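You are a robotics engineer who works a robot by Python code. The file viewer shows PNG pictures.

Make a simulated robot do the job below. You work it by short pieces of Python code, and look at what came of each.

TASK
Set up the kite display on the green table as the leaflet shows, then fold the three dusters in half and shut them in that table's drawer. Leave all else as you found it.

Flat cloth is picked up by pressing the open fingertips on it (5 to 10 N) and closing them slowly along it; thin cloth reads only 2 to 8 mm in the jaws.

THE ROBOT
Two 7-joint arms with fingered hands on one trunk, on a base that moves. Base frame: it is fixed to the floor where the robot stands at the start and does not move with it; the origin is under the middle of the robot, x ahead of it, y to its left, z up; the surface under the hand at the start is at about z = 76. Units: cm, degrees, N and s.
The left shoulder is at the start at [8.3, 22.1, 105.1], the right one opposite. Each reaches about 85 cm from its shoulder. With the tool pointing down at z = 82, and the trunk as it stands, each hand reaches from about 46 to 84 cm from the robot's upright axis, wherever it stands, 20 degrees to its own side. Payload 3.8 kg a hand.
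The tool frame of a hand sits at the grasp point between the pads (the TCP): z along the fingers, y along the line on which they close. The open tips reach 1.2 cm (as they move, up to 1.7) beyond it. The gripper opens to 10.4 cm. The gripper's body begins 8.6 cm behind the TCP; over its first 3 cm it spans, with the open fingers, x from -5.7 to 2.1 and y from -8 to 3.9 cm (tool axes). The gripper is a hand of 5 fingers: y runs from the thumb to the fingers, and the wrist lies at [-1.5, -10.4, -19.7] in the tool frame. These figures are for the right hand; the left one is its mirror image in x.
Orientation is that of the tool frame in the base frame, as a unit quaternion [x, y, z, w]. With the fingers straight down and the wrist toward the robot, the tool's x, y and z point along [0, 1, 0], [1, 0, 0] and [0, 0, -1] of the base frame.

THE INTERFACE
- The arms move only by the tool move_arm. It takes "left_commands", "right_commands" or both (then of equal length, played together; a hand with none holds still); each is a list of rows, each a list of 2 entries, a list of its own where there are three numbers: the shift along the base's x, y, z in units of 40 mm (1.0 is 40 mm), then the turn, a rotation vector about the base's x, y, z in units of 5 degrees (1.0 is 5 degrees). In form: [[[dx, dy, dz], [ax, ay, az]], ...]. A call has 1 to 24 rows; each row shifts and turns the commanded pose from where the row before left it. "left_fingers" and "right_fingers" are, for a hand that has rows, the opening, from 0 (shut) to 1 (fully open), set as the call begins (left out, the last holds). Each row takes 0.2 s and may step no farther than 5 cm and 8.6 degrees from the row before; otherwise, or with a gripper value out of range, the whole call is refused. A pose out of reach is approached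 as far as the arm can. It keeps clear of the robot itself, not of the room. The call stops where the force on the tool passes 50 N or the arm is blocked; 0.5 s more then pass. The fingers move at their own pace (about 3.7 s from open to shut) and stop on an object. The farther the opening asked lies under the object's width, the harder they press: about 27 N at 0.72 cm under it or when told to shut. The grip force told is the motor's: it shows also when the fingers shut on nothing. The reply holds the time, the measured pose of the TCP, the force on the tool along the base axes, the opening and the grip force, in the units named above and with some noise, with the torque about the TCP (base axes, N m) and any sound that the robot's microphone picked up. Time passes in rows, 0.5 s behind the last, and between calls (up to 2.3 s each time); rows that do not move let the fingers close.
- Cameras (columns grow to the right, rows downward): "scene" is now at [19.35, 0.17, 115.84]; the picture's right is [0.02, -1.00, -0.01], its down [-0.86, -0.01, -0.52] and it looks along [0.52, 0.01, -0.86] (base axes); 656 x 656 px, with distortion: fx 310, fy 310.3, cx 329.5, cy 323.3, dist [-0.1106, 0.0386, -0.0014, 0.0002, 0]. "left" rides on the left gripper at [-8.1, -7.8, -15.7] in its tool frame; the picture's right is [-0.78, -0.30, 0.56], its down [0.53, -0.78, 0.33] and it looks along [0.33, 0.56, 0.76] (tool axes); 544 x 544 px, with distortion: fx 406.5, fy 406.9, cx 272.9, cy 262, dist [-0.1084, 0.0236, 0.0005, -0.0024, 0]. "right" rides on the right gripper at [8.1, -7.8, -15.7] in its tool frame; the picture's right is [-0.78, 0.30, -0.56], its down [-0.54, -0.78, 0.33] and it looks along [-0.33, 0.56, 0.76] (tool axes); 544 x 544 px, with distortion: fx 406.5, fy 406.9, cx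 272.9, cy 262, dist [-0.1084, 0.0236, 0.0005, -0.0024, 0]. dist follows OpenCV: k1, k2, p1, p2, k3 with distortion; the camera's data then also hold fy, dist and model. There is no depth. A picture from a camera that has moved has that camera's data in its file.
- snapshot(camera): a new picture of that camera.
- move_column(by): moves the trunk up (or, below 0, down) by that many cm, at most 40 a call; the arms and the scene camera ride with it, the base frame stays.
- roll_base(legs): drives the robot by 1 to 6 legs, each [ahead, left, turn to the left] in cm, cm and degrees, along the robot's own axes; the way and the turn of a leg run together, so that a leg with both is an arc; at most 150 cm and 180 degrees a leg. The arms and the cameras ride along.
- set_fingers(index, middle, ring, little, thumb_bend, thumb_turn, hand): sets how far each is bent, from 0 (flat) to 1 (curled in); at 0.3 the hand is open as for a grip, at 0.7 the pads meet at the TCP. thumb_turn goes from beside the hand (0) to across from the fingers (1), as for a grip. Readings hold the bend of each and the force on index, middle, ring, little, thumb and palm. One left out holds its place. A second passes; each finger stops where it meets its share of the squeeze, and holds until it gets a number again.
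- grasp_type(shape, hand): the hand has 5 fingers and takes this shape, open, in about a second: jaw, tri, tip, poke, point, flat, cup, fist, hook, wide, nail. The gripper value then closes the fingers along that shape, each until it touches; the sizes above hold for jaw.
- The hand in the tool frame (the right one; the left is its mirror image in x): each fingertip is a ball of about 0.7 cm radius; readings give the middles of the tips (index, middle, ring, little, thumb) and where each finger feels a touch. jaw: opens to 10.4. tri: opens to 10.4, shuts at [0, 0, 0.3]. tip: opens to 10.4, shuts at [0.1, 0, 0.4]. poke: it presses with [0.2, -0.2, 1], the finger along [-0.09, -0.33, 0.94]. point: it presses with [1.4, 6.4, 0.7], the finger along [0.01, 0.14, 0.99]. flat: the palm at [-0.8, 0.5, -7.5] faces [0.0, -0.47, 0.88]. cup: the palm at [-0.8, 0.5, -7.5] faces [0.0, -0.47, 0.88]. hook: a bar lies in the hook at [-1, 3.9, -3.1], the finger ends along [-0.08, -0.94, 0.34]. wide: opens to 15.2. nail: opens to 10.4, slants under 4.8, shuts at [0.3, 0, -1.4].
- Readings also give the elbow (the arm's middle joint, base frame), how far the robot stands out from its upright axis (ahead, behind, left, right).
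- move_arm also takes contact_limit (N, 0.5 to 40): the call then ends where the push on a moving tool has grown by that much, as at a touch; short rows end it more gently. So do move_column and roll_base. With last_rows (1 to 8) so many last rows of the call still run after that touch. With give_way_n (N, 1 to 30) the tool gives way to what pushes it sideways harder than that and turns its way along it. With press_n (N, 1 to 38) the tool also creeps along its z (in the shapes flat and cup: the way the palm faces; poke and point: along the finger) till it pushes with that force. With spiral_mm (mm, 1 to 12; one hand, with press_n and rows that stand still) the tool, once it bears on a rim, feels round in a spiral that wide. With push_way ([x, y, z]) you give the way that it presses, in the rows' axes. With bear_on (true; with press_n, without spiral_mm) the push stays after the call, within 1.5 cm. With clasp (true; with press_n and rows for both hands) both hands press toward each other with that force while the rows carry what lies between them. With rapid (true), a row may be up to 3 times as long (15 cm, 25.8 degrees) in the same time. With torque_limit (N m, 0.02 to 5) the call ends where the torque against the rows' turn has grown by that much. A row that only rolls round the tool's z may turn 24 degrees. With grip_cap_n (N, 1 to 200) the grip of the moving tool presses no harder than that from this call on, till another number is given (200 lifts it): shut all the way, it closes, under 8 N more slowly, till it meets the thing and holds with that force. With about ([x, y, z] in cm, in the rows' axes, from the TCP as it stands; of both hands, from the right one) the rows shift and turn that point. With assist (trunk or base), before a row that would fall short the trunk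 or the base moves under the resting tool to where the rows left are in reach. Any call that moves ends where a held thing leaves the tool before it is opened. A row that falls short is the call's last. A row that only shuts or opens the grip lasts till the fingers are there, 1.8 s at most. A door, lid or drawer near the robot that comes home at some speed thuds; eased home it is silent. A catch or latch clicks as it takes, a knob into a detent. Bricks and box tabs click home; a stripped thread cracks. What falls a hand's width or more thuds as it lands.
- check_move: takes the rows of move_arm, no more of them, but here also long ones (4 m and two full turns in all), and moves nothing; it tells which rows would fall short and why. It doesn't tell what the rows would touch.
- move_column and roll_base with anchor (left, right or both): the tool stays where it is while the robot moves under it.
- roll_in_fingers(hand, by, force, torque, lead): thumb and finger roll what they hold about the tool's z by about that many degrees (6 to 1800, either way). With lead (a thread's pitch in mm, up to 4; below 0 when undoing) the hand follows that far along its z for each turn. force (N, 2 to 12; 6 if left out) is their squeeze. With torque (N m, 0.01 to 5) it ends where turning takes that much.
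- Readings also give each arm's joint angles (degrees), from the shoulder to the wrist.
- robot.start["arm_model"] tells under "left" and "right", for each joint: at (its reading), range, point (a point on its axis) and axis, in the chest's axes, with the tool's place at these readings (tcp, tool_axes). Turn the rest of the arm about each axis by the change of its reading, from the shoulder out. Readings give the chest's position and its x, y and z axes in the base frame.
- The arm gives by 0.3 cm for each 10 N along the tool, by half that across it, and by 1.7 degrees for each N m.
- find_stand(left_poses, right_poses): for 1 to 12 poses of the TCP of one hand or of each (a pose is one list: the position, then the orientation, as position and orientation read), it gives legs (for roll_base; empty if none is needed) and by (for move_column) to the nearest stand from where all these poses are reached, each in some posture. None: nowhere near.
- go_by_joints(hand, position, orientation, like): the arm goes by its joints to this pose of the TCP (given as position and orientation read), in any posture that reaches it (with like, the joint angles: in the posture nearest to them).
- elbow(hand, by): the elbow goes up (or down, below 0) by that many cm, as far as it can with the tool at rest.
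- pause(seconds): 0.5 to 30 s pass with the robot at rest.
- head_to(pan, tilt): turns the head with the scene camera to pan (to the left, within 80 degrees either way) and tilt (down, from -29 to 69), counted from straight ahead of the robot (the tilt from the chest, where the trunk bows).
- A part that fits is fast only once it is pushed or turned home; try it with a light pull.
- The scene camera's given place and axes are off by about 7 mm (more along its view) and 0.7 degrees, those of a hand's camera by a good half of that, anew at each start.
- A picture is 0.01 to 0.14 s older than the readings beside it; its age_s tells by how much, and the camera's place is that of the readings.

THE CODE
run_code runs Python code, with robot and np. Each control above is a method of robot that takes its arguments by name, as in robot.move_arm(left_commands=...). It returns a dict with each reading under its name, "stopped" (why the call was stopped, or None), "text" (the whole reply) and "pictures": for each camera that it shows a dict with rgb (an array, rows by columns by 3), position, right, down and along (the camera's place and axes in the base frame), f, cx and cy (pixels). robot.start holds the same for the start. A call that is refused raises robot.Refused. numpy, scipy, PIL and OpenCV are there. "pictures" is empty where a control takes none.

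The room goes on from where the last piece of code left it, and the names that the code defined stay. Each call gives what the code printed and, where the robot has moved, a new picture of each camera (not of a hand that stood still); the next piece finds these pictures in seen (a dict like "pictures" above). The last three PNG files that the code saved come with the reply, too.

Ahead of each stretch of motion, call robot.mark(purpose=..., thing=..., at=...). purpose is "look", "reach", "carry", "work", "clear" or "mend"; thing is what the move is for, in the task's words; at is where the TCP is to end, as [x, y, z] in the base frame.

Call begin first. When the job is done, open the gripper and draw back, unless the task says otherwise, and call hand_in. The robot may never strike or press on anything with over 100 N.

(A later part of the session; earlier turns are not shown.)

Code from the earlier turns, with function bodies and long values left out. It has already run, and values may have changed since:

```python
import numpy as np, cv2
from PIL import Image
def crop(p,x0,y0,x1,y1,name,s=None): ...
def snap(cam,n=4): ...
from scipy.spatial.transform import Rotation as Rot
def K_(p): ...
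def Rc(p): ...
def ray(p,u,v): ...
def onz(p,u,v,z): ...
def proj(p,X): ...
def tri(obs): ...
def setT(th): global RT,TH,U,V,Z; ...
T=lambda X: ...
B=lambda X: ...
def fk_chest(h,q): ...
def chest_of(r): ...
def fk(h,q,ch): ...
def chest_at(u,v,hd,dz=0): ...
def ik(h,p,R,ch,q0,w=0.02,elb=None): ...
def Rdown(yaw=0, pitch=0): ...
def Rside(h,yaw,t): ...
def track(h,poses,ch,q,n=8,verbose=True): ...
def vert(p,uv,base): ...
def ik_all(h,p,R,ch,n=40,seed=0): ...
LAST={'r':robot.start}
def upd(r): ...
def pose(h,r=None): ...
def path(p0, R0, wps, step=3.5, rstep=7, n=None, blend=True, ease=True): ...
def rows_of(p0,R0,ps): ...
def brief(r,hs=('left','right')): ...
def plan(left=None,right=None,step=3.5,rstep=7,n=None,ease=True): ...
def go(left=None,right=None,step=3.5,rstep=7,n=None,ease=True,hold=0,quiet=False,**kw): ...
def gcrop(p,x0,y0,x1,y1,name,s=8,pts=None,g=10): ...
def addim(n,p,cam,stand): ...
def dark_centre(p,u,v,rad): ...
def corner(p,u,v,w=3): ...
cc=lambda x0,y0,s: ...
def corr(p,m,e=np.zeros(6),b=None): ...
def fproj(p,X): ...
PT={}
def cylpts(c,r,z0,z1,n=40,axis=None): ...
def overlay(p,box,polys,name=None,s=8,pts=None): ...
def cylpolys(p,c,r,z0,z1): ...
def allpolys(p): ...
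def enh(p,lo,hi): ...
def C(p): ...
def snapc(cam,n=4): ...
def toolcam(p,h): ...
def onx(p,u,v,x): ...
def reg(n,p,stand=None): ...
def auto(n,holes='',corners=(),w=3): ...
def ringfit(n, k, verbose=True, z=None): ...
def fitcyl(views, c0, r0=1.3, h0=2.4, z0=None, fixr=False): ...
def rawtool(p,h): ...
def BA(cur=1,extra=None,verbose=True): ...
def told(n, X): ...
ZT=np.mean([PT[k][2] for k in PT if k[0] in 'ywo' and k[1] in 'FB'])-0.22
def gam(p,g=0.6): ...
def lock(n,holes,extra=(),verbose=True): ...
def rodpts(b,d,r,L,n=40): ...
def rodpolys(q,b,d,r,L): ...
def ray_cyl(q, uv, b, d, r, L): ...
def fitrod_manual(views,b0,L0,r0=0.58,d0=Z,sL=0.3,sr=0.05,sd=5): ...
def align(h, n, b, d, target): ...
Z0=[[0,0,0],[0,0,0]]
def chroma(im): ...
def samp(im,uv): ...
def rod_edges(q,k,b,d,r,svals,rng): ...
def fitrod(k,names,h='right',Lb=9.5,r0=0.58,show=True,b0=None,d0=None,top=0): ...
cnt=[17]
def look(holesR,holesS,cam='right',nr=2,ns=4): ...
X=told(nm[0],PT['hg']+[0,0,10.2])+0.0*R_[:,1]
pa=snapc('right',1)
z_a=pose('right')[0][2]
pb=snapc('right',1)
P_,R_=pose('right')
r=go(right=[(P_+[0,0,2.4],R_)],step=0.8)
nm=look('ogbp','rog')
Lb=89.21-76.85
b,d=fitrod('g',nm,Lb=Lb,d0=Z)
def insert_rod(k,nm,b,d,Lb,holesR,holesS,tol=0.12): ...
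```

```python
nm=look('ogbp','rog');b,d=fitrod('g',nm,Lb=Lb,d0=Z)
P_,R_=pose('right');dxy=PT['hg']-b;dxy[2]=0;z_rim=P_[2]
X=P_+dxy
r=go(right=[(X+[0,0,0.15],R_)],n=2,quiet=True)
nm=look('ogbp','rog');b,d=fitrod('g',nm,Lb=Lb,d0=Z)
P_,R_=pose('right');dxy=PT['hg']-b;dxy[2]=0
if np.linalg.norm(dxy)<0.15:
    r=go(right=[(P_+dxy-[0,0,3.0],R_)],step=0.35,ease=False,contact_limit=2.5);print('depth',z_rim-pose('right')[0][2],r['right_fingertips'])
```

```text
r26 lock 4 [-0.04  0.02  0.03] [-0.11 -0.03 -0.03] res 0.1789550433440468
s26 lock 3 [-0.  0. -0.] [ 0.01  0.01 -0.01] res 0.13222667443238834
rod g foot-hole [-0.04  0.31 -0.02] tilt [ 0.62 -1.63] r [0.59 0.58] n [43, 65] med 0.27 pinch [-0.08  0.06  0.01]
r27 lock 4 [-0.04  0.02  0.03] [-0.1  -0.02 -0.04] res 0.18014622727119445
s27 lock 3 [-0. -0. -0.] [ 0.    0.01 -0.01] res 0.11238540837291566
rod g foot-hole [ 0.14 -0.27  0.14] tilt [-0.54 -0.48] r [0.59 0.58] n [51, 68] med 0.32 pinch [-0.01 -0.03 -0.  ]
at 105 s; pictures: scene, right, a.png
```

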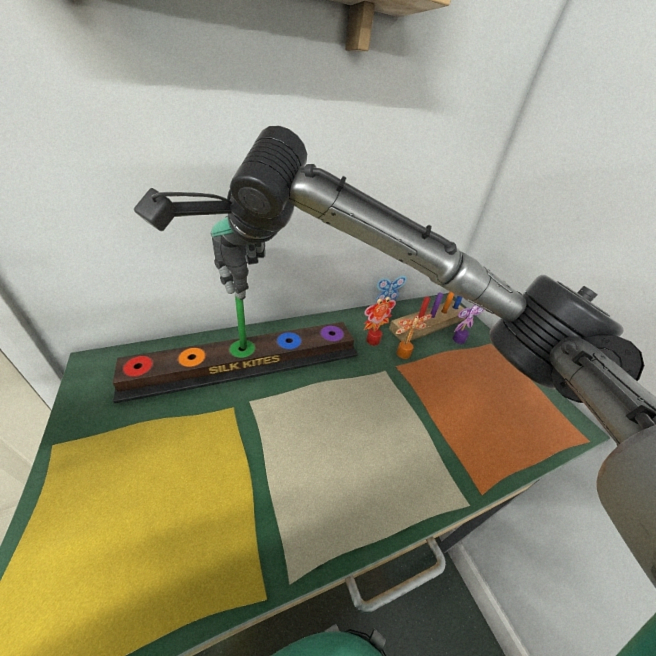

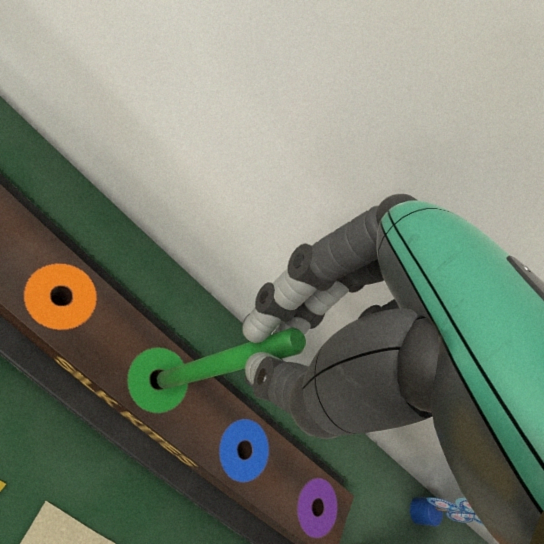

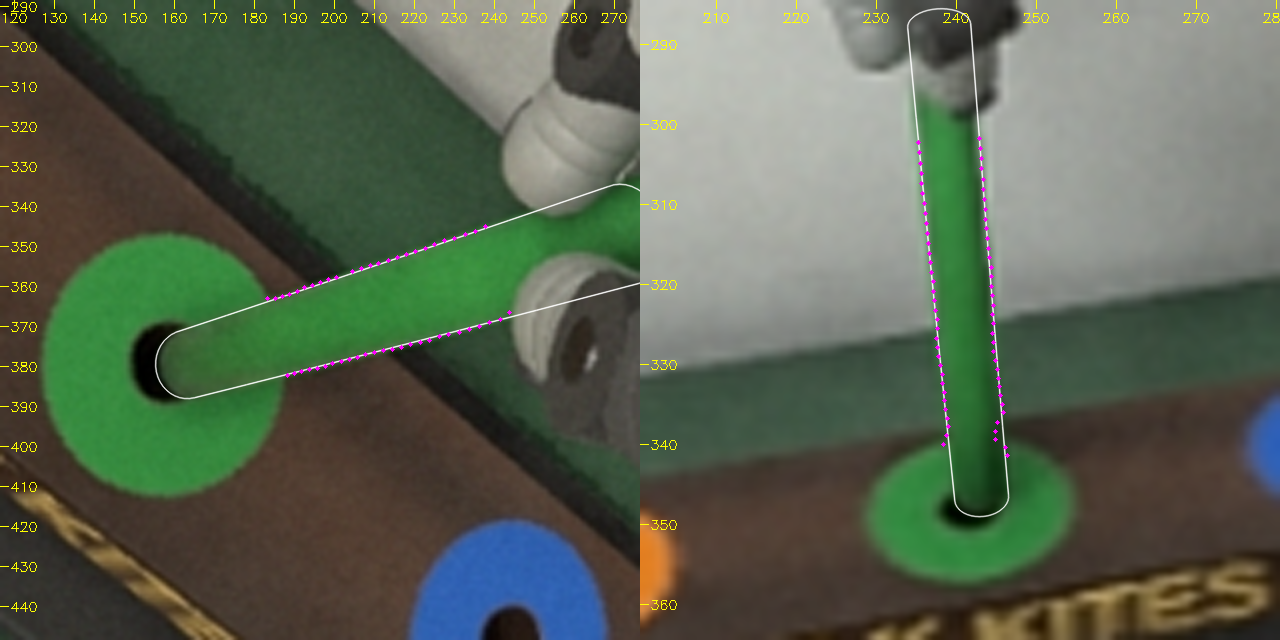

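```python
print(LAST['r']['right_fingertips'],LAST['r']['right_grasp_force'])
P_,R_=pose('right');dxy=PT['hg']-b;dxy[2]=0
r=go(right=[(P_+dxy+[0,0,0.05],R_)],n=2,hold=3,grip_cap_n=4.5);print(r['right_fingertips'])
nm=look('ogbp','rog');b,d=fitrod('g',nm,Lb=Lb,d0=Z)
P_,R_=pose('right');dxy=PT['hg']-b;dxy[2]=0
if np.linalg.norm(dxy)<0.3:
    r=go(right=[(P_+dxy,R_),(P_+dxy-[0,0,2.9],R_)],step=0.3,ease=False,contact_limit=1.5);print('depth',z_rim-pose('right')[0][2],r['right_fingertips'])
```

```text
[[0.86, 0.59, 0.35], [-0.81, 0.93, 0.42], [-2.44, -0.38, -6.59], [-3.66, -0.57, -7.06], [-0.06, -1.15, 0.22]] 5.2
t 106.4 stopped: None
  * left_mean force [-0.51, -0.1, -0.08]
  * left_touch [[-0.06, 1.28, 0.4], None, None, None, [-0.12, -1.25, 0.28]]
  * right_mean force [-0.22, -0.05, -0.37]
  * right_touch [[0.39, 0.37, 0.27], [-0.6, 0.56, 0.38], None, None, [-0.13, -0.62, 0.32]]
  * right joints allow a turn about the tool's z of [140.0, -140.0]
  right T [76.79 -3.08 91.55] F(T) [-0.32  0.02 -0.3 ] M [0.01, -0.04, -0.03] w 0.45 g 2.6 ff [0.4, 3.1, 0.1, 0.0, 3.2, 0.1] 
     q [88.3, 38.7, -61.5, 105.7, 49.3, -86.1, 47.4] elb [ 50.19 -33.    99.6 ]
[[0.86, 0.59, 0.35], [-0.84, 0.93, 0.43], [-2.47, -0.56, -6.12], [-3.67, -0.65, -6.79], [-0.01, -1.22, 0.3]]
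r28 lock 4 [-0.06  0.03  0.03] [-0.11 -0.02 -0.04] res 0.16576208958372265
s28 lock 3 [-0. -0. -0.] [ 0.    0.01 -0.01] res 0.12863846652032862
rod g foot-hole [ 0.4  -0.36  0.18] tilt [-2.49  1.12] r [0.59 0.58] n [53, 68] med 0.34 pinch [-0.02 -0.04  0.01]
at 106 s; pictures: scene, a.png
```

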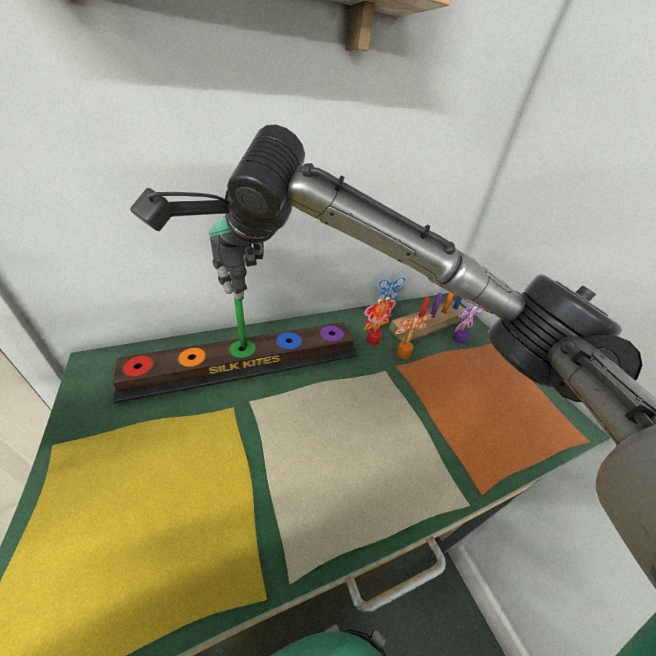

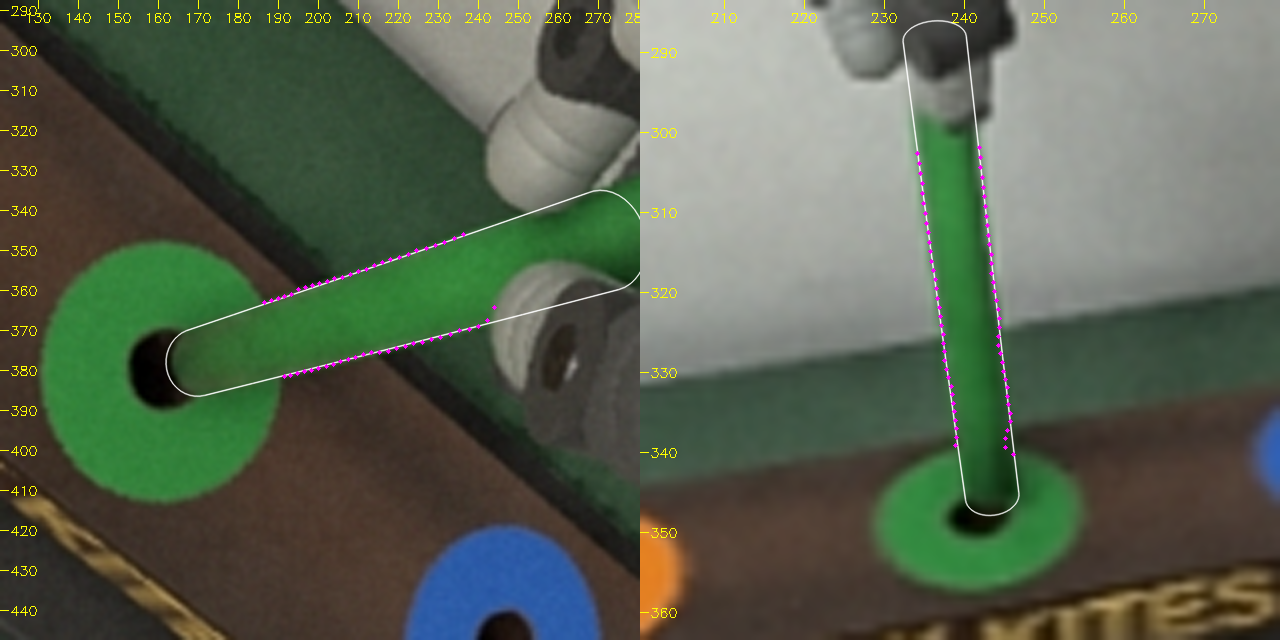

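```python
for it in range(2):
    P_,R_=pose('right');dxy=PT['hg']-b;dxy[2]=0
    r=go(right=[(P_+dxy,R_)],n=2,quiet=True);print(r['right_fingertips'],r['right_grasp_force'])
    nm=look('ogbp','rog',nr=1,ns=2);b,d=fitrod('g',nm,Lb=Lb,d0=Z)
    P_,R_=pose('right');dxy=PT['hg']-b;dxy[2]=0
    if np.linalg.norm(dxy)<0.2:
        r=go(right=[(P_+dxy,R_),(P_+dxy-[0,0,2.6],R_)],step=0.3,ease=False,contact_limit=1.5);print('depth',z_rim-pose('right')[0][2],r['right_fingertips']);break
```

```text
[[0.86, 0.59, 0.35], [-0.84, 0.93, 0.43], [-2.47, -0.56, -6.12], [-3.67, -0.65, -6.79], [-0.01, -1.22, 0.3]] 3.3
r29 lock 4 [-0.05  0.02  0.04] [-0.12 -0.03 -0.02] res 0.17410941665121982
s29 lock 3 [-0. -0. -0.] [ 0.    0.01 -0.01] res 0.14339036089899082
rod g foot-hole [-0.03  0.08  0.21] tilt [-1.97  0.68] r [0.59 0.58] n [47, 64] med 0.3 pinch [-0.07  0.01  0.01]
t 109.7 stopped: stopped in row 9 (right hand): the force on the tool changed by as much as was asked; the commanded pose now lies on the row's line, as far along as the tool got
  * left_touch [[-0.09, 1.32, 0.46], None, None, None, [-0.13, -1.3, 0.28]]
  * right_touch [[0.4, 0.26, 0.38], [-0.62, 0.52, 0.46], None, None, [-0.06, -0.55, 0.41]]
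  * right joints allow a turn about the tool's z of [150.0, -140.0]
  * stopped in row 9 (right hand) the force on the tool changed by as much as was asked; the commanded pose now lies on the row's line, as far along as the tool got
  right T [76.45 -2.69 89.16] F(T) [-0.41  0.05 -0.2 ] M [0.0, -0.04, -0.03] w 0.26 g 3.6 ff [1.1, 3.0, 0.1, 0.1, 3.4, 0.0] 
     q [85.7, 38.9, -62.5, 106.8, 46.8, -84.5, 48.8] elb [ 49.85 -33.08  98.51]
depth 2.1899999999999977 [[0.86, 0.59, 0.35], [-0.84, 0.93, 0.43], [-2.47, -0.56, -6.12], [-3.59, -0.69, -6.62], [-0.05, -1.06, 0.42]]
at 110 s; pictures: scene, right, a.png
```

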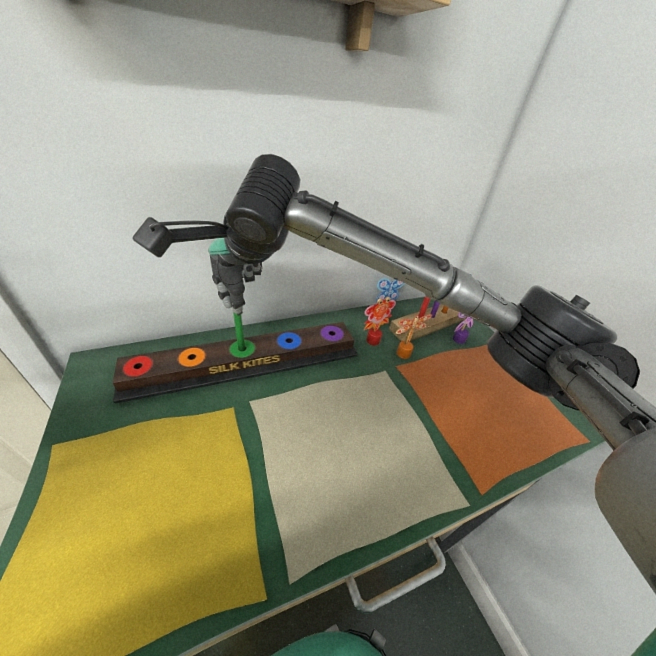

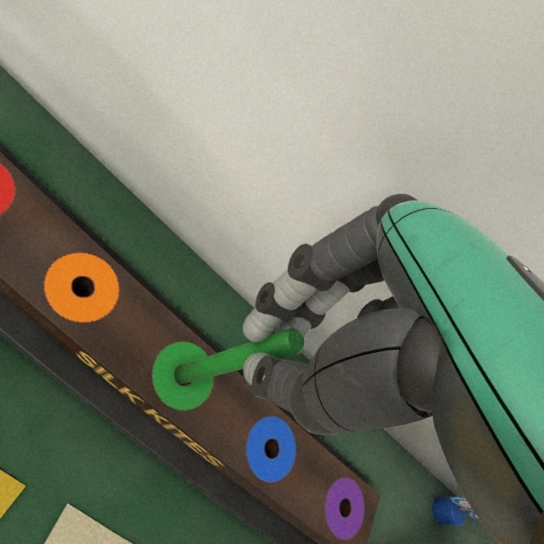

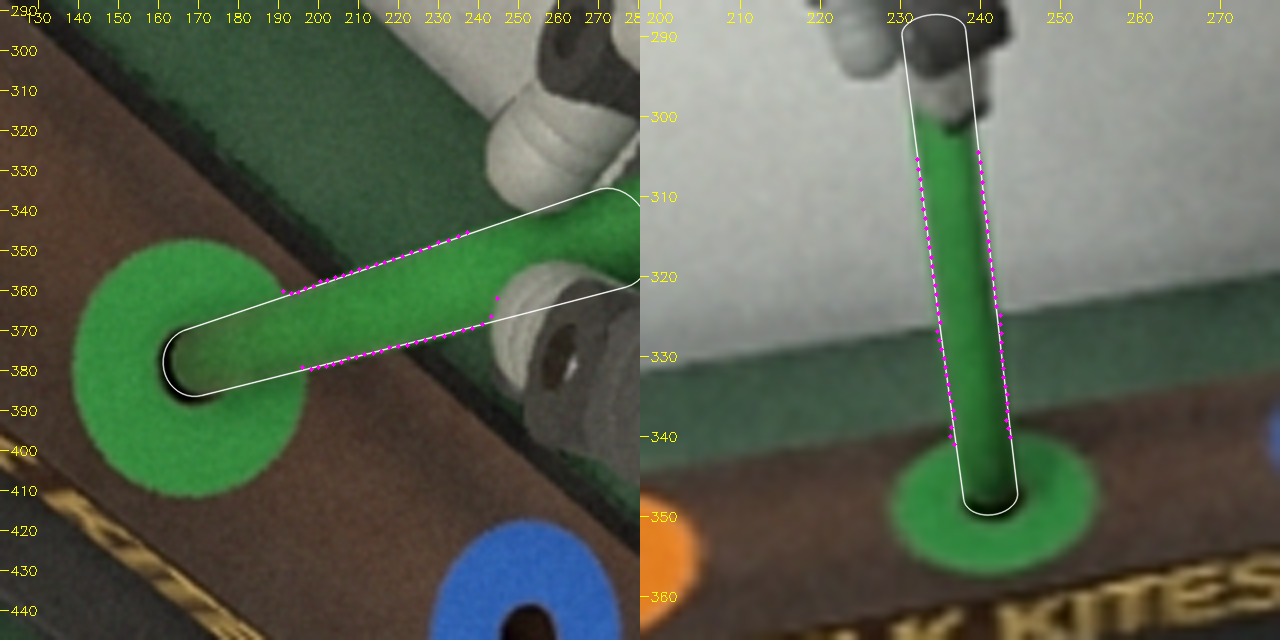

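```python
robot.mark(purpose="work",thing="green rod",at=(PT['hg']+[0,0,12.6]).tolist())
P_,R_=pose('right');X=told(nm[0],PT['hg']+[0,0,10]);X[2]=P_[2]
r=go(right=[(X,R_)],n=2,quiet=True)
r=go(right=[(X,R_)],n=1,hold=1,right_fingers=0.22,quiet=True)
r=go(right=[(X+[0,0,3.2],Rdown(12))],n=4,quiet=True)
r=upd(robot.move_arm(right_commands=[Z0],right_fingers=0.0,grip_cap_n=12))
nm=look('ogbp','rog');b,d=fitrod('g',nm,Lb=pose('right')[0][2]-PT['hg'][2],b0=PT['hg'].copy(),d0=Z)
print(r['right_fingertips'])
```

```text
r30 lock 4 [-0.05  0.01  0.02] [-0.11 -0.01 -0.01] res 0.1969179155082088
s30 lock 3 [-0. -0. -0.] [ 0.    0.01 -0.01] res 0.1600687888138168
rod g foot-hole [-0.04  0.09  0.  ] tilt [ 0.3  -0.68] r [0.59 0.59] n [47, 60] med 0.35 pinch [-0.11  0.02  0.03]
[[0.91, 0.33, 0.4], [-0.86, 0.27, 0.37], [-2.52, -0.73, -5.55], [-3.6, -0.77, -6.21], [0.06, -0.48, 0.41]]
at 114 s; pictures: scene, right, a.png
```

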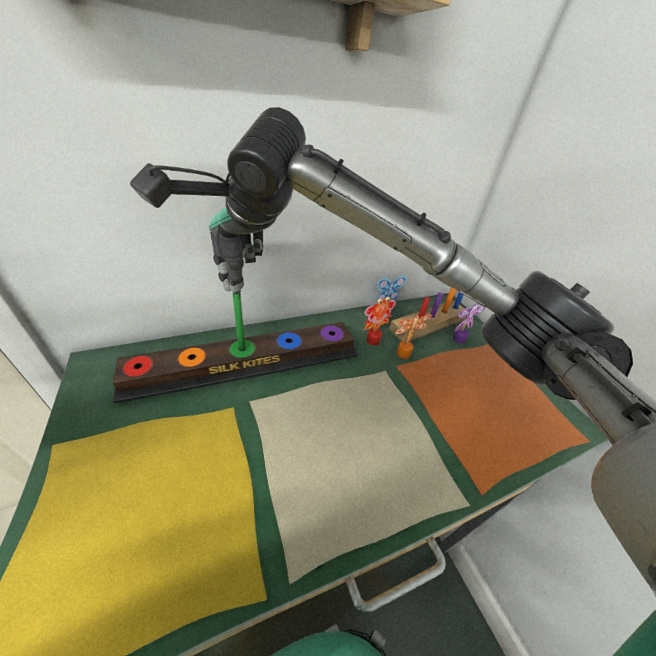

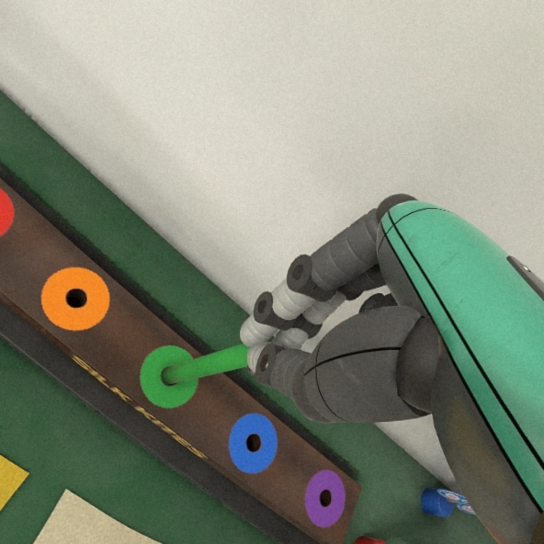

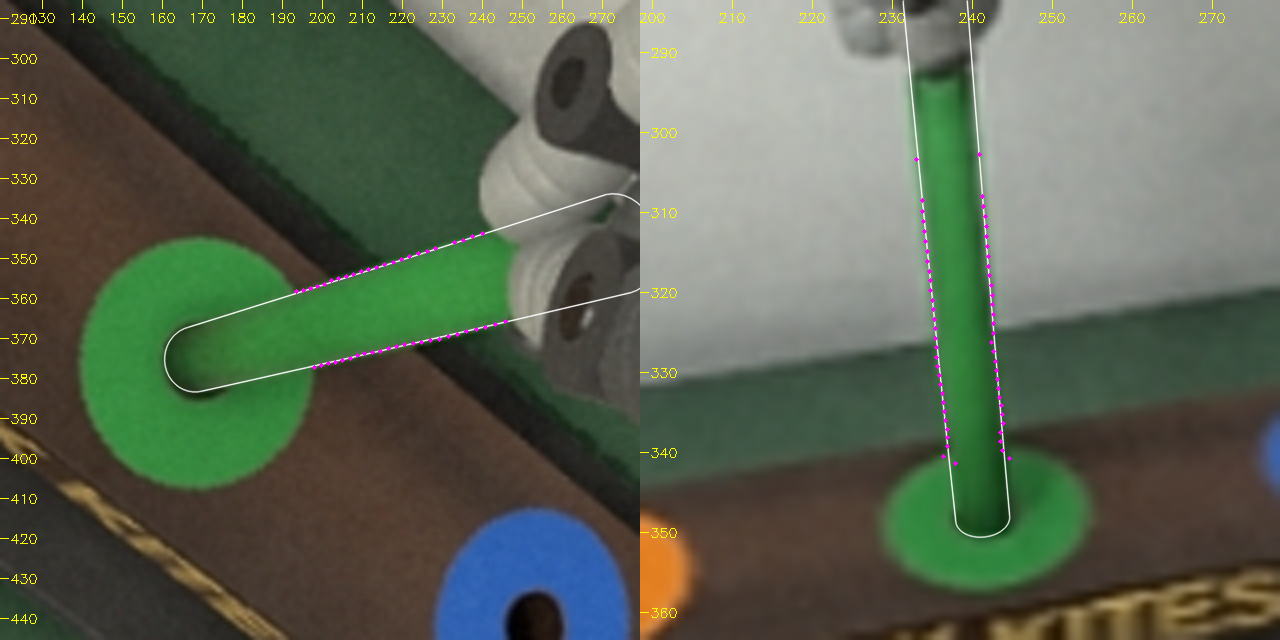

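```python
P_,R_=pose('right')
r=go(right=[(np.r_[P_[:2],91.3],R_)],step=0.3,ease=False,contact_limit=3);z_a=pose('right')[0][2]
r=upd(robot.move_arm(right_commands=[Z0]*7,press_n=30,push_way=[0,0,-1]));brief(r,['right']);print('sank',z_a-pose('right')[0][2])
r=upd(robot.move_arm(right_commands=[[[0,0,0.75/4],[0,0,0]]]*2));brief(r,['right'])
nm=look('ogbp','rog');b,d=fitrod('g',nm,Lb=pose('right')[0][2]-PT['hg'][2],b0=PT['hg'].copy(),d0=Z)
```

```text
t 115.4 stopped: stopped in row 4 (right hand): the force on the tool changed by as much as was asked; the commanded pose now lies on the row's line, as far along as the tool got
  * left_touch [[-0.16, 1.27, 0.4], None, None, None, [-0.09, -1.28, 0.22]]
  * right joints allow a turn about the tool's z of [130.0, -130.0]
  * stopped in row 4 (right hand) the force on the tool changed by as much as was asked; the commanded pose now lies on the row's line, as far along as the tool got
  right T [76.86 -2.98 91.78] F(T) [-0.24  0.2   0.4 ] M [0.0, -0.05, -0.03] w 0.0 g 12.4 ff [0.1, 0.0, 0.1, 0.0, 0.0, 0.0] 
     q [88.2, 37.1, -59.4, 102.4, 52.7, -87.8, 46.2] elb [ 50.55 -32.38  99.58]
t 117.4 stopped: None
  * left_mean force [-0.35, -0.01, -0.5]
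  * left_touch [[-0.1, 1.39, 0.41], None, None, None, [-0.14, -1.32, 0.27]]
  * right_mean force [-0.42, -0.17, 22.6]
  * right_touch [None, None, None, None, [-0.03, -0.19, 0.5]]
  * right joints allow a turn about the tool's z of [130.0, -130.0]
  right T [76.81 -2.83 91.45] F(T) [-0.98 -0.04 28.1 ] M [-0.11, 0.0, -0.03] w 0.0 g 12.0 ff [0.0, 0.0, 0.0, 0.0, 31.8, 0.0] 
     q [87.2, 37.2, -59.4, 102.7, 51.6, -86.7, 46.4] elb [ 50.44 -32.44  99.21]
sank 0.3299999999999983
t 118.3 stopped: None
  * left_touch [[-0.03, 1.22, 0.43], None, None, None, [-0.32, -1.18, 0.26]]
  * right joints allow a turn about the tool's z of [130.0, -130.0]
  right T [76.84 -2.99 91.49] F(T) [-0.67 -0.06  4.3 ] M [0.01, -0.05, -0.01] w 0.0 g 5.2 ff [0.0, 0.0, 0.1, 0.0, 0.0, 0.0] 
     q [87.5, 37.1, -59.1, 102.6, 52.1, -87.8, 46.0] elb [ 50.45 -32.34  99.31]
r31 lock 4 [-0.07  0.02  0.02] [-0.11 -0.01 -0.01] res 0.13947263625664164
s31 lock 3 [ 0. -0. -0.] [ 0.    0.01 -0.01] res 0.11285785137459925
rod g foot-hole [-0.01  0.08  0.  ] tilt [ 1.94 -0.7 ] r [0.59 0.59] n [41, 56] med 0.34 pinch [-0.17  0.47  0.03]
at 118 s; pictures: scene, right, a.png
```

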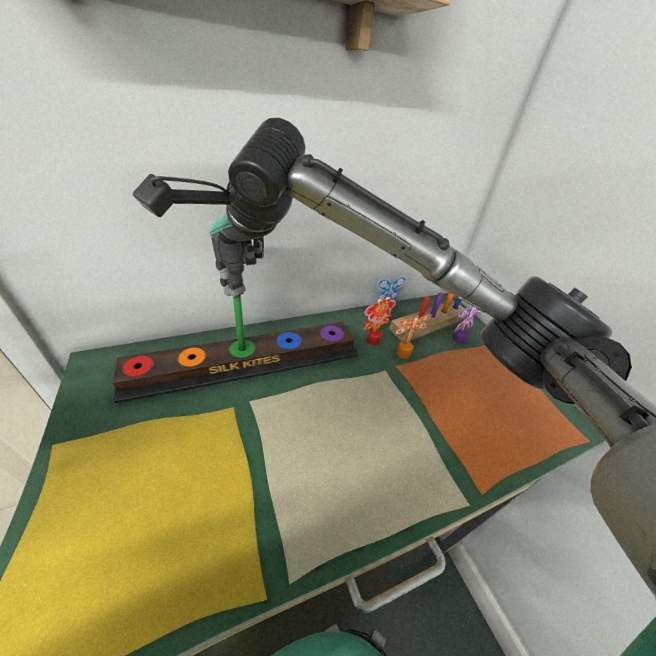

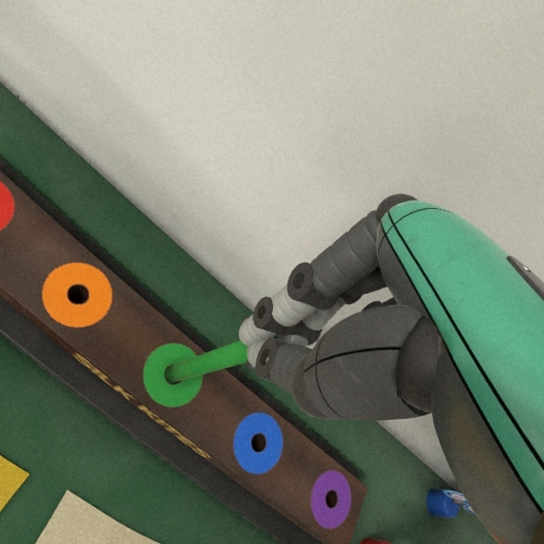

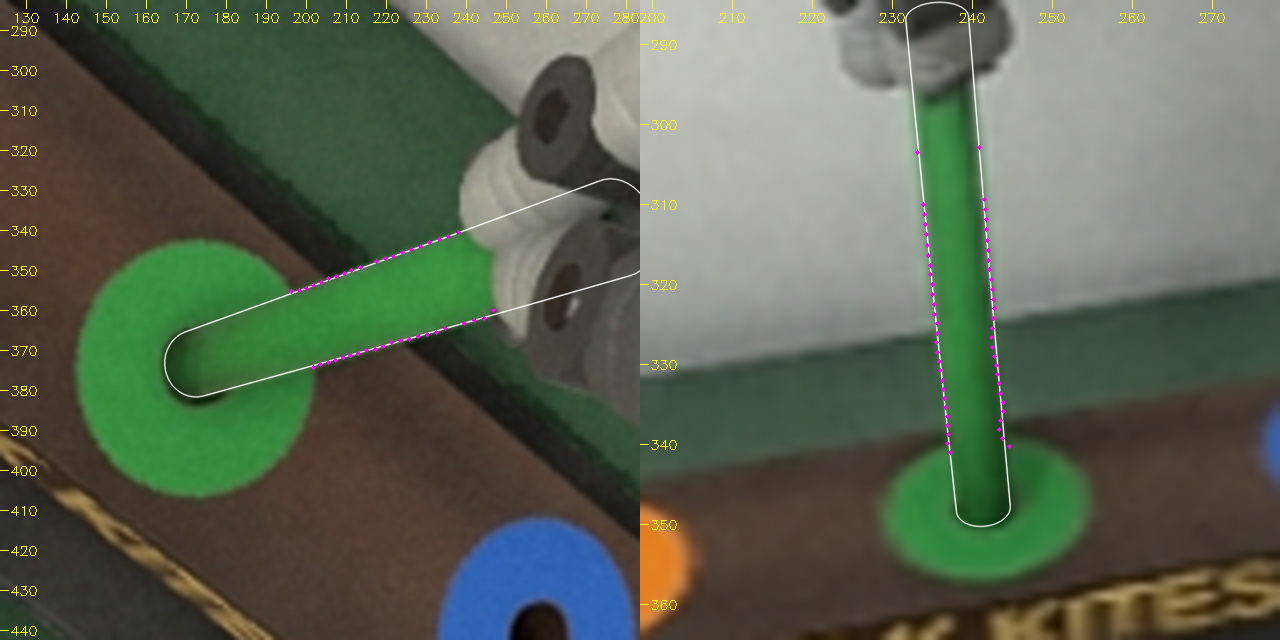

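```python
P_,R_=pose('right');X=told(nm[0],PT['hg']+[0,0,10.2])
r=go(right=[(P_+[0,0,0.6],R_)],n=1,hold=3,right_fingers=0.25,quiet=True)
r=go(right=[(X,R_)],n=3,quiet=True)
r=upd(robot.move_arm(right_commands=[Z0],right_fingers=0.0,grip_cap_n=5));brief(r,['right']);print(r['right_fingertips'])
pa=snapc('right',1);z_a=pose('right')[0][2]
r=upd(robot.move_arm(right_commands=[[[0,0,0.12/4],[0,0,0]]]*4,contact_limit=1.2));brief(r,['right']);print('rose',pose('right')[0][2]-z_a,r['right_fingertips'])
pb=snapc('right',1)
Image.fromarray(np.vstack([gcrop(pa,130,280,380,410,None,4),gcrop(pb,130,280,380,410,None,4)])).save('a.png')
```

```text
t 122.5 stopped: None
  * left_mean force [-0.28, 0.04, -0.12]
  * left_touch [[-0.13, 1.24, 0.32], None, None, None, [-0.09, -1.31, 0.3]]
  * right_mean force [-0.08, 0.02, 0.03]
  * right_touch [[0.44, 0.19, 0.27], [-0.62, 0.26, 0.45], None, None, [-0.07, -0.78, 0.28]]
  * right joints allow a turn about the tool's z of [130.0, -130.0]
  right T [76.96 -2.96 89.22] F(T) [0.  0.  0.3] M [0.0, -0.01, -0.01] w 0.46 g 3.3 ff [1.3, 3.2, 0.1, 0.0, 3.3, 0.1] 
     q [85.1, 37.4, -59.9, 102.8, 50.2, -85.7, 46.4] elb [ 50.08 -32.52  98.3 ]
[[0.79, 0.56, 0.33], [-0.93, 0.87, 0.43], [-2.5, -0.71, -6.05], [-3.66, -0.8, -6.68], [0.08, -1.38, 0.36]]
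t 123.6 stopped: None
  * left_touch [[-0.15, 1.37, 0.36], None, None, None, [-0.21, -1.36, 0.29]]
  * right_touch [[0.43, 0.15, 0.31], [-0.57, 0.23, 0.38], None, None, [-0.06, -0.71, 0.29]]
  * right joints allow a turn about the tool's z of [130.0, -130.0]
  right T [76.97 -2.91 89.66] F(T) [-0.19  0.07 -0.3 ] M [0.01, -0.05, -0.02] w 0.53 g 2.9 ff [0.9, 3.5, 0.1, 0.1, 3.5, 0.1] 
     q [85.5, 37.2, -59.6, 102.7, 50.6, -86.2, 46.3] elb [ 50.22 -32.36  98.41]
rose 0.4399999999999977 [[0.79, 0.56, 0.33], [-0.92, 0.71, 0.32], [-2.46, -0.52, -6.1], [-3.62, -0.72, -6.68], [0.08, -1.38, 0.36]]
at 124 s; pictures: scene, right, a.png
```

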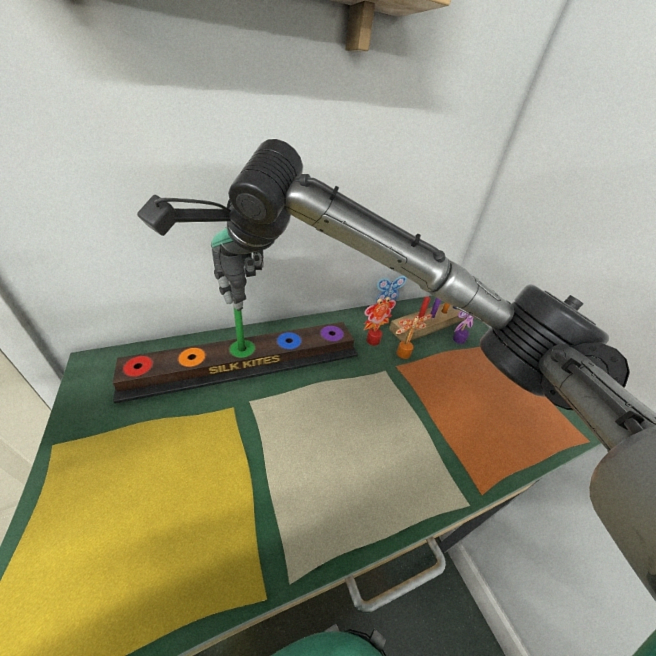

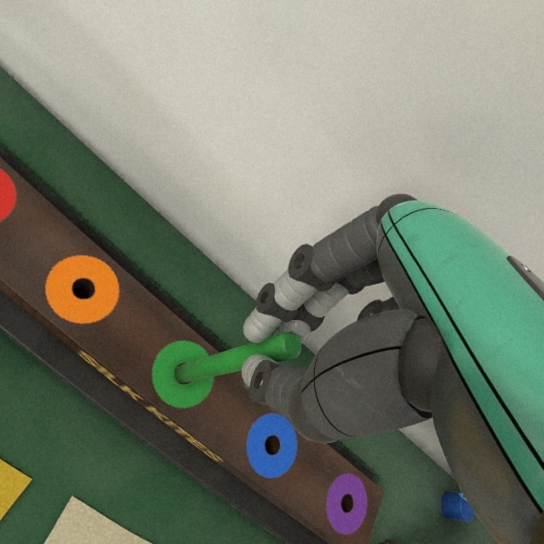

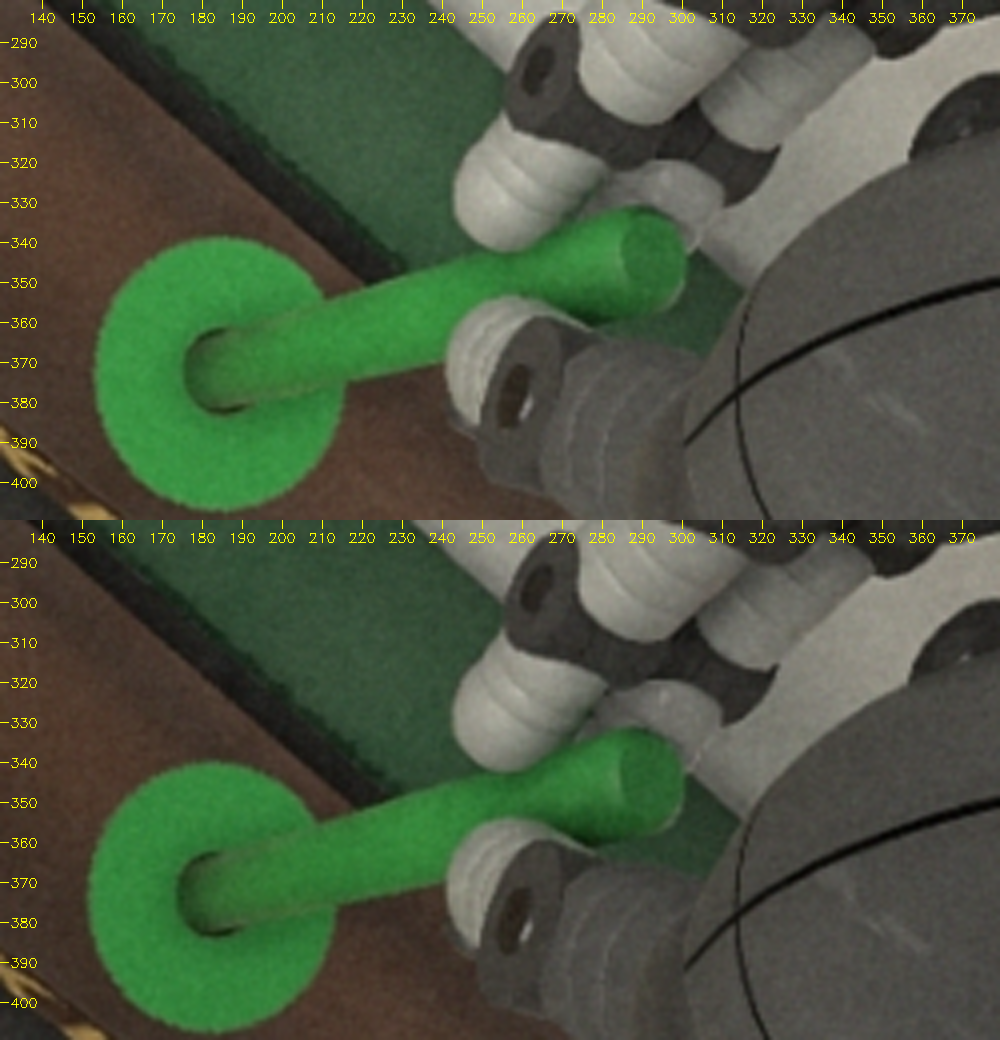

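```python
P_,R_=pose('right');X=told(nm[0],PT['hg']+[0,0,10]);X[2]=89.17
r=go(right=[(X+0.15*R_[:,1],R_)],n=2,quiet=True)
def lean(R,deg): return Rot.from_rotvec(U*np.radians(-deg)).as_matrix()@R
Rb=lean(Rdown(-12),4)
robot.mark(purpose="clear",thing="green rod",at=(X+[0,0,4]).tolist())
r=go(right=[(X+[0,0,0.05],R_)],n=1,hold=1,right_fingers=0.3,quiet=True)
robot.mark(purpose="reach",thing="blue rod",at=(PT['tb']-[0,0,3.4]).tolist())
pre=PT['tb']+[0,0,3.0]
r=go(right=[(X+[0,0,4.2],R_),(X+B([0,-5,5]),Rdown(8)),(pre+B([-0.5,5,2.5]),Rb),(pre,Rb)],step=3.2)
cnt[0]+=1;n=f'r{cnt[0]}';q=reg(n,snapc('right',2));s=reg(f's{cnt[0]}',snapc('scene',3))
pol=[]
for k in 'bopr': pol+=cylpolys(q,PT['t'+k],0.58,78.4,PT['t'+k][2])
overlay(q,(100,230,400,480),pol,'a.png',4)
overlay(s,(210,270,280,370),rodpolys(s,PT['hg'],Z,0.58,11.6),'b.png',8)
```

```text
t 129.5 stopped: None
  * left_touch [[-0.09, 1.39, 0.48], None, None, None, [-0.09, -1.26, 0.26]]
  * right joints allow a turn about the tool's z of [100.0, -50.0]
  right T [ 79.24 -52.04  90.32] F(T) [-0.61  0.35  0.  ] M [-0.02, -0.08, -0.02] w 3.15 g 0.0 ff [0.0, 0.1, 0.0, 0.0, 0.0, 0.0] 
     q [78.2, 73.9, -46.2, 71.1, 68.7, -67.4, 7.3] elb [ 36.98 -45.   102.41]
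at 129 s; pictures: scene, right, a.png, b.png
```

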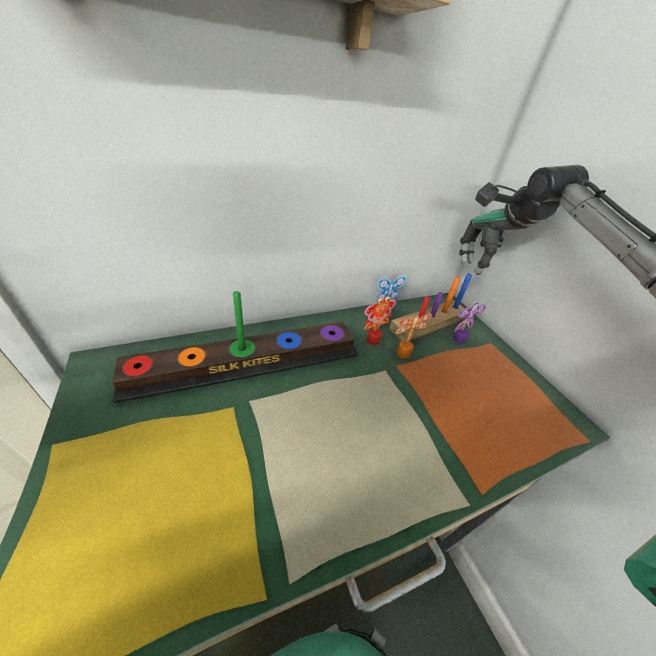

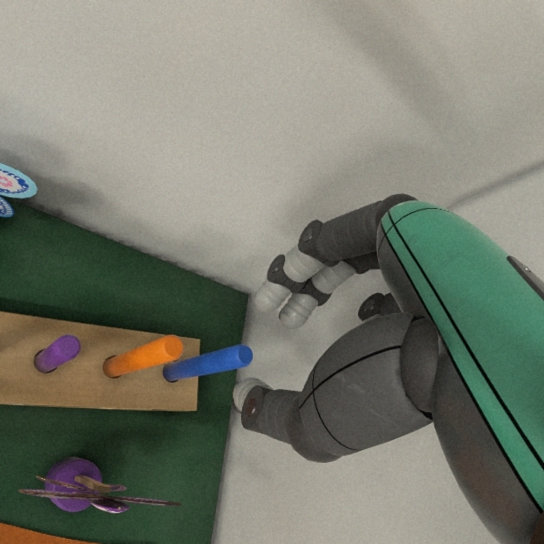

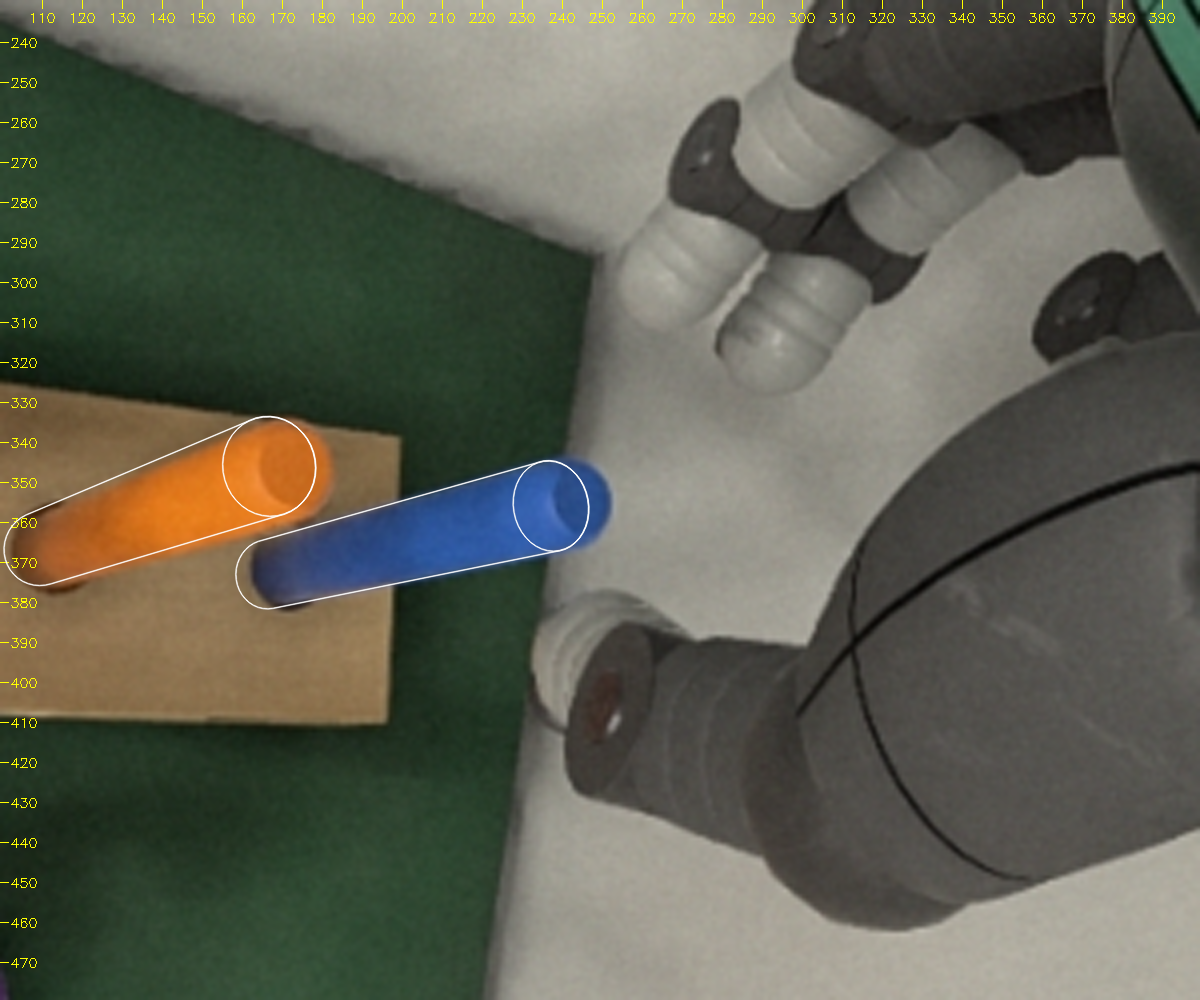

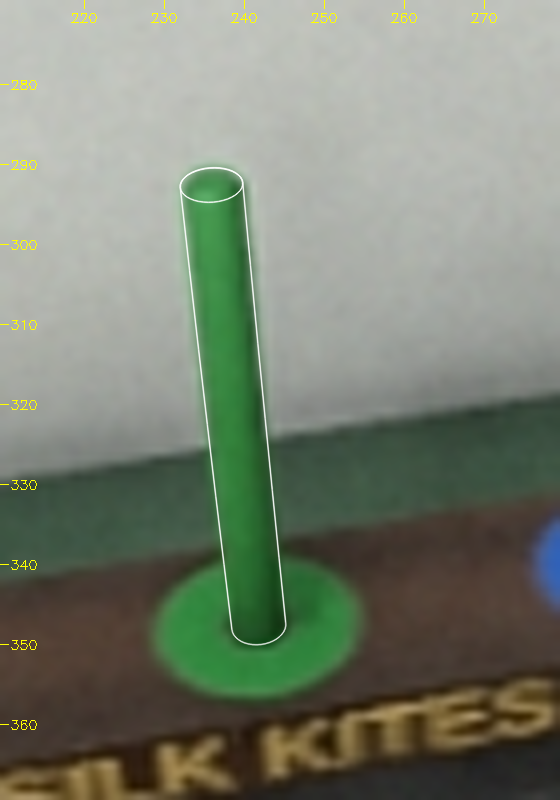

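```python
ca=cc(100,230,4)
tb=onz(q,*ca(570,502),87.3);hb=onz(q,*ca(285,574),78.4);to_=onz(q,*ca(286,468),87.27)
print(T(tb),T(hb),T(to_),'corner',T(onz(q,*ca(595,255),ZT)),T(onz(q,*ca(485,990),ZT)))
X=(tb*0.6+hb*0.4);X[2]=84.0
r=go(right=[(X+[0,0,3.5],Rb),(X,Rb)],step=0.9,right_fingers=0.26,contact_limit=3)
r=upd(robot.move_arm(right_commands=[Z0]*4,right_fingers=0.0,grip_cap_n=5));brief(r,['right']);print(r['right_fingertips'])
```

```text
[ 79.29 -52.33  87.3 ] [ 79.25 -52.38  78.4 ] [ 78.61 -48.43  87.27] corner [ 88.45 -58.9   75.95] [ 73.18 -59.22  75.95]
t 132.6 stopped: None
  * left_touch [[-0.05, 1.33, 0.45], None, None, None, [-0.1, -1.26, 0.34]]
  * right joints allow a turn about the tool's z of [110.0, -50.0]
  right T [ 79.19 -52.34  83.95] F(T) [-0.28  0.11 -0.1 ] M [0.0, -0.04, -0.01] w 2.61 g 0.0 ff [0.1, 0.0, 0.0, 0.0, 0.1, 0.0] 
     q [69.9, 75.0, -47.8, 71.8, 69.6, -57.9, 9.2] elb [ 36.07 -45.14 101.3 ]
t 134.7 stopped: None
  * left_mean force [-0.34, 0.12, -0.46]
  * left_touch [[-0.11, 1.31, 0.45], None, None, None, [-0.1, -1.25, 0.34]]
  * right_mean force [-0.31, 0.01, 0.07]
  * right_touch [[0.62, 0.56, 0.52], [-0.4, 0.52, 0.46], None, None, [0.08, -0.39, 0.31]]
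  * right joints allow a turn about the tool's z of [110.0, -50.0]
  right T [ 79.17 -52.34  84.01] F(T) [-0.28  0.11  0.5 ] M [0.01, -0.06, -0.01] w 0.33 g 3.5 ff [2.7, 1.3, 0.0, 0.1, 3.0, 0.0] 
     q [69.9, 75.0, -47.7, 71.9, 69.6, -57.9, 9.2] elb [ 36.07 -45.14 101.3 ]
[[0.91, 1.03, 0.46], [-0.82, 0.61, 0.47], [-2.52, -0.7, -6.13], [-3.7, -0.67, -6.65], [0.04, -0.99, 0.34]]
at 135 s; pictures: scene, right
```

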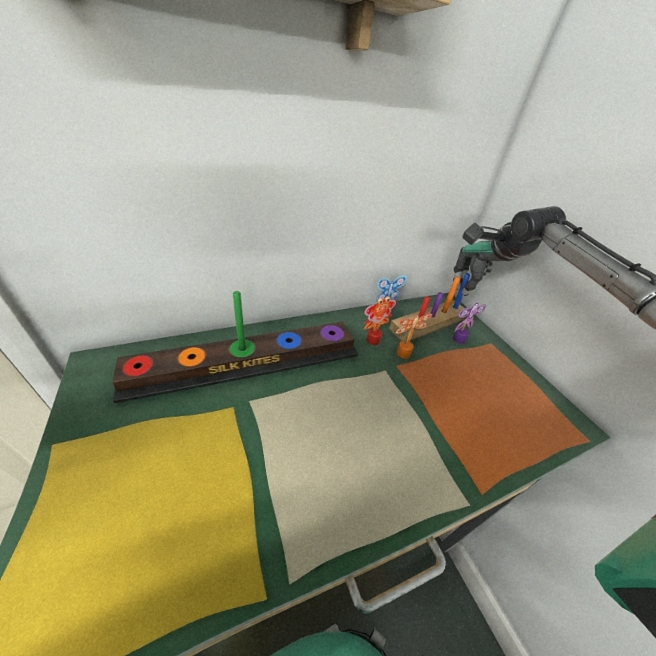

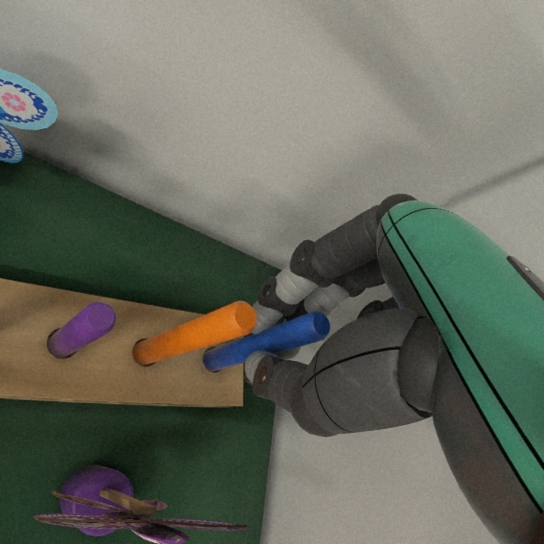

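```python
P_,R_=pose('right');Lb=P_[2]-76.5
tgt=PT['hb']+[0,0,Lb+0.9];Rh=Rdown(6)
robot.mark(purpose="carry",thing="blue rod",at=(PT['hb']+[0,0,Lb-2.2]).tolist())
r=go(right=[(P_+[0,0,2.8],R_)],step=1.0,quiet=True)
r=go(right=[(P_+[0,0,11],R_),(P_+B([0,4,12.3]),Rdown(-10)),(B([77.5,-22,96]),Rdown(2)),(tgt+B([0,-1,4]),Rh),(tgt,Rh)],step=3)
print(r['right_fingertips'])
nm=look('bp','rop');b,d=fitrod('b',nm,Lb=Lb)
```

```text
t 140.0 stopped: None
  * left_touch [[-0.09, 1.31, 0.45], None, None, None, [-0.07, -1.25, 0.28]]
  * right_touch [[0.6, 0.66, 0.41], [-0.41, 0.46, 0.47], None, None, [0.13, -0.34, 0.29]]
  * right joints allow a turn about the tool's z of [150.0, -140.0]
  right T [ 76.89 -11.46  87.48] F(T) [-0.19  0.07 -0.2 ] M [0.01, -0.03, -0.01] w 0.31 g 3.9 ff [3.7, 1.8, 0.0, 0.0, 3.7, 0.1] 
     q [79.6, 50.2, -56.2, 107.9, 51.5, -82.1, 45.9] elb [ 45.94 -37.87  97.91]
[[0.91, 1.03, 0.46], [-0.82, 0.61, 0.47], [-2.53, -0.49, -6.34], [-3.59, -0.78, -6.83], [0.04, -1.0, 0.3]]
r33 lock 2 [-0.08  0.02  0.  ] [-0.04  0.02  0.07] res 0.06240723713139573
ring p not found
s33 lock 2 [-0.   -0.01 -0.  ] [-0.01  0.   -0.01] res 0.05332483763714891
rod b foot-hole [-0.71  0.67  0.92] tilt [ 5.35 -1.73] r [0.58 0.54] n [7, 29] med 0.33 pinch [0.39 0.08 0.04]
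at 140 s; pictures: scene, right, a.png
```

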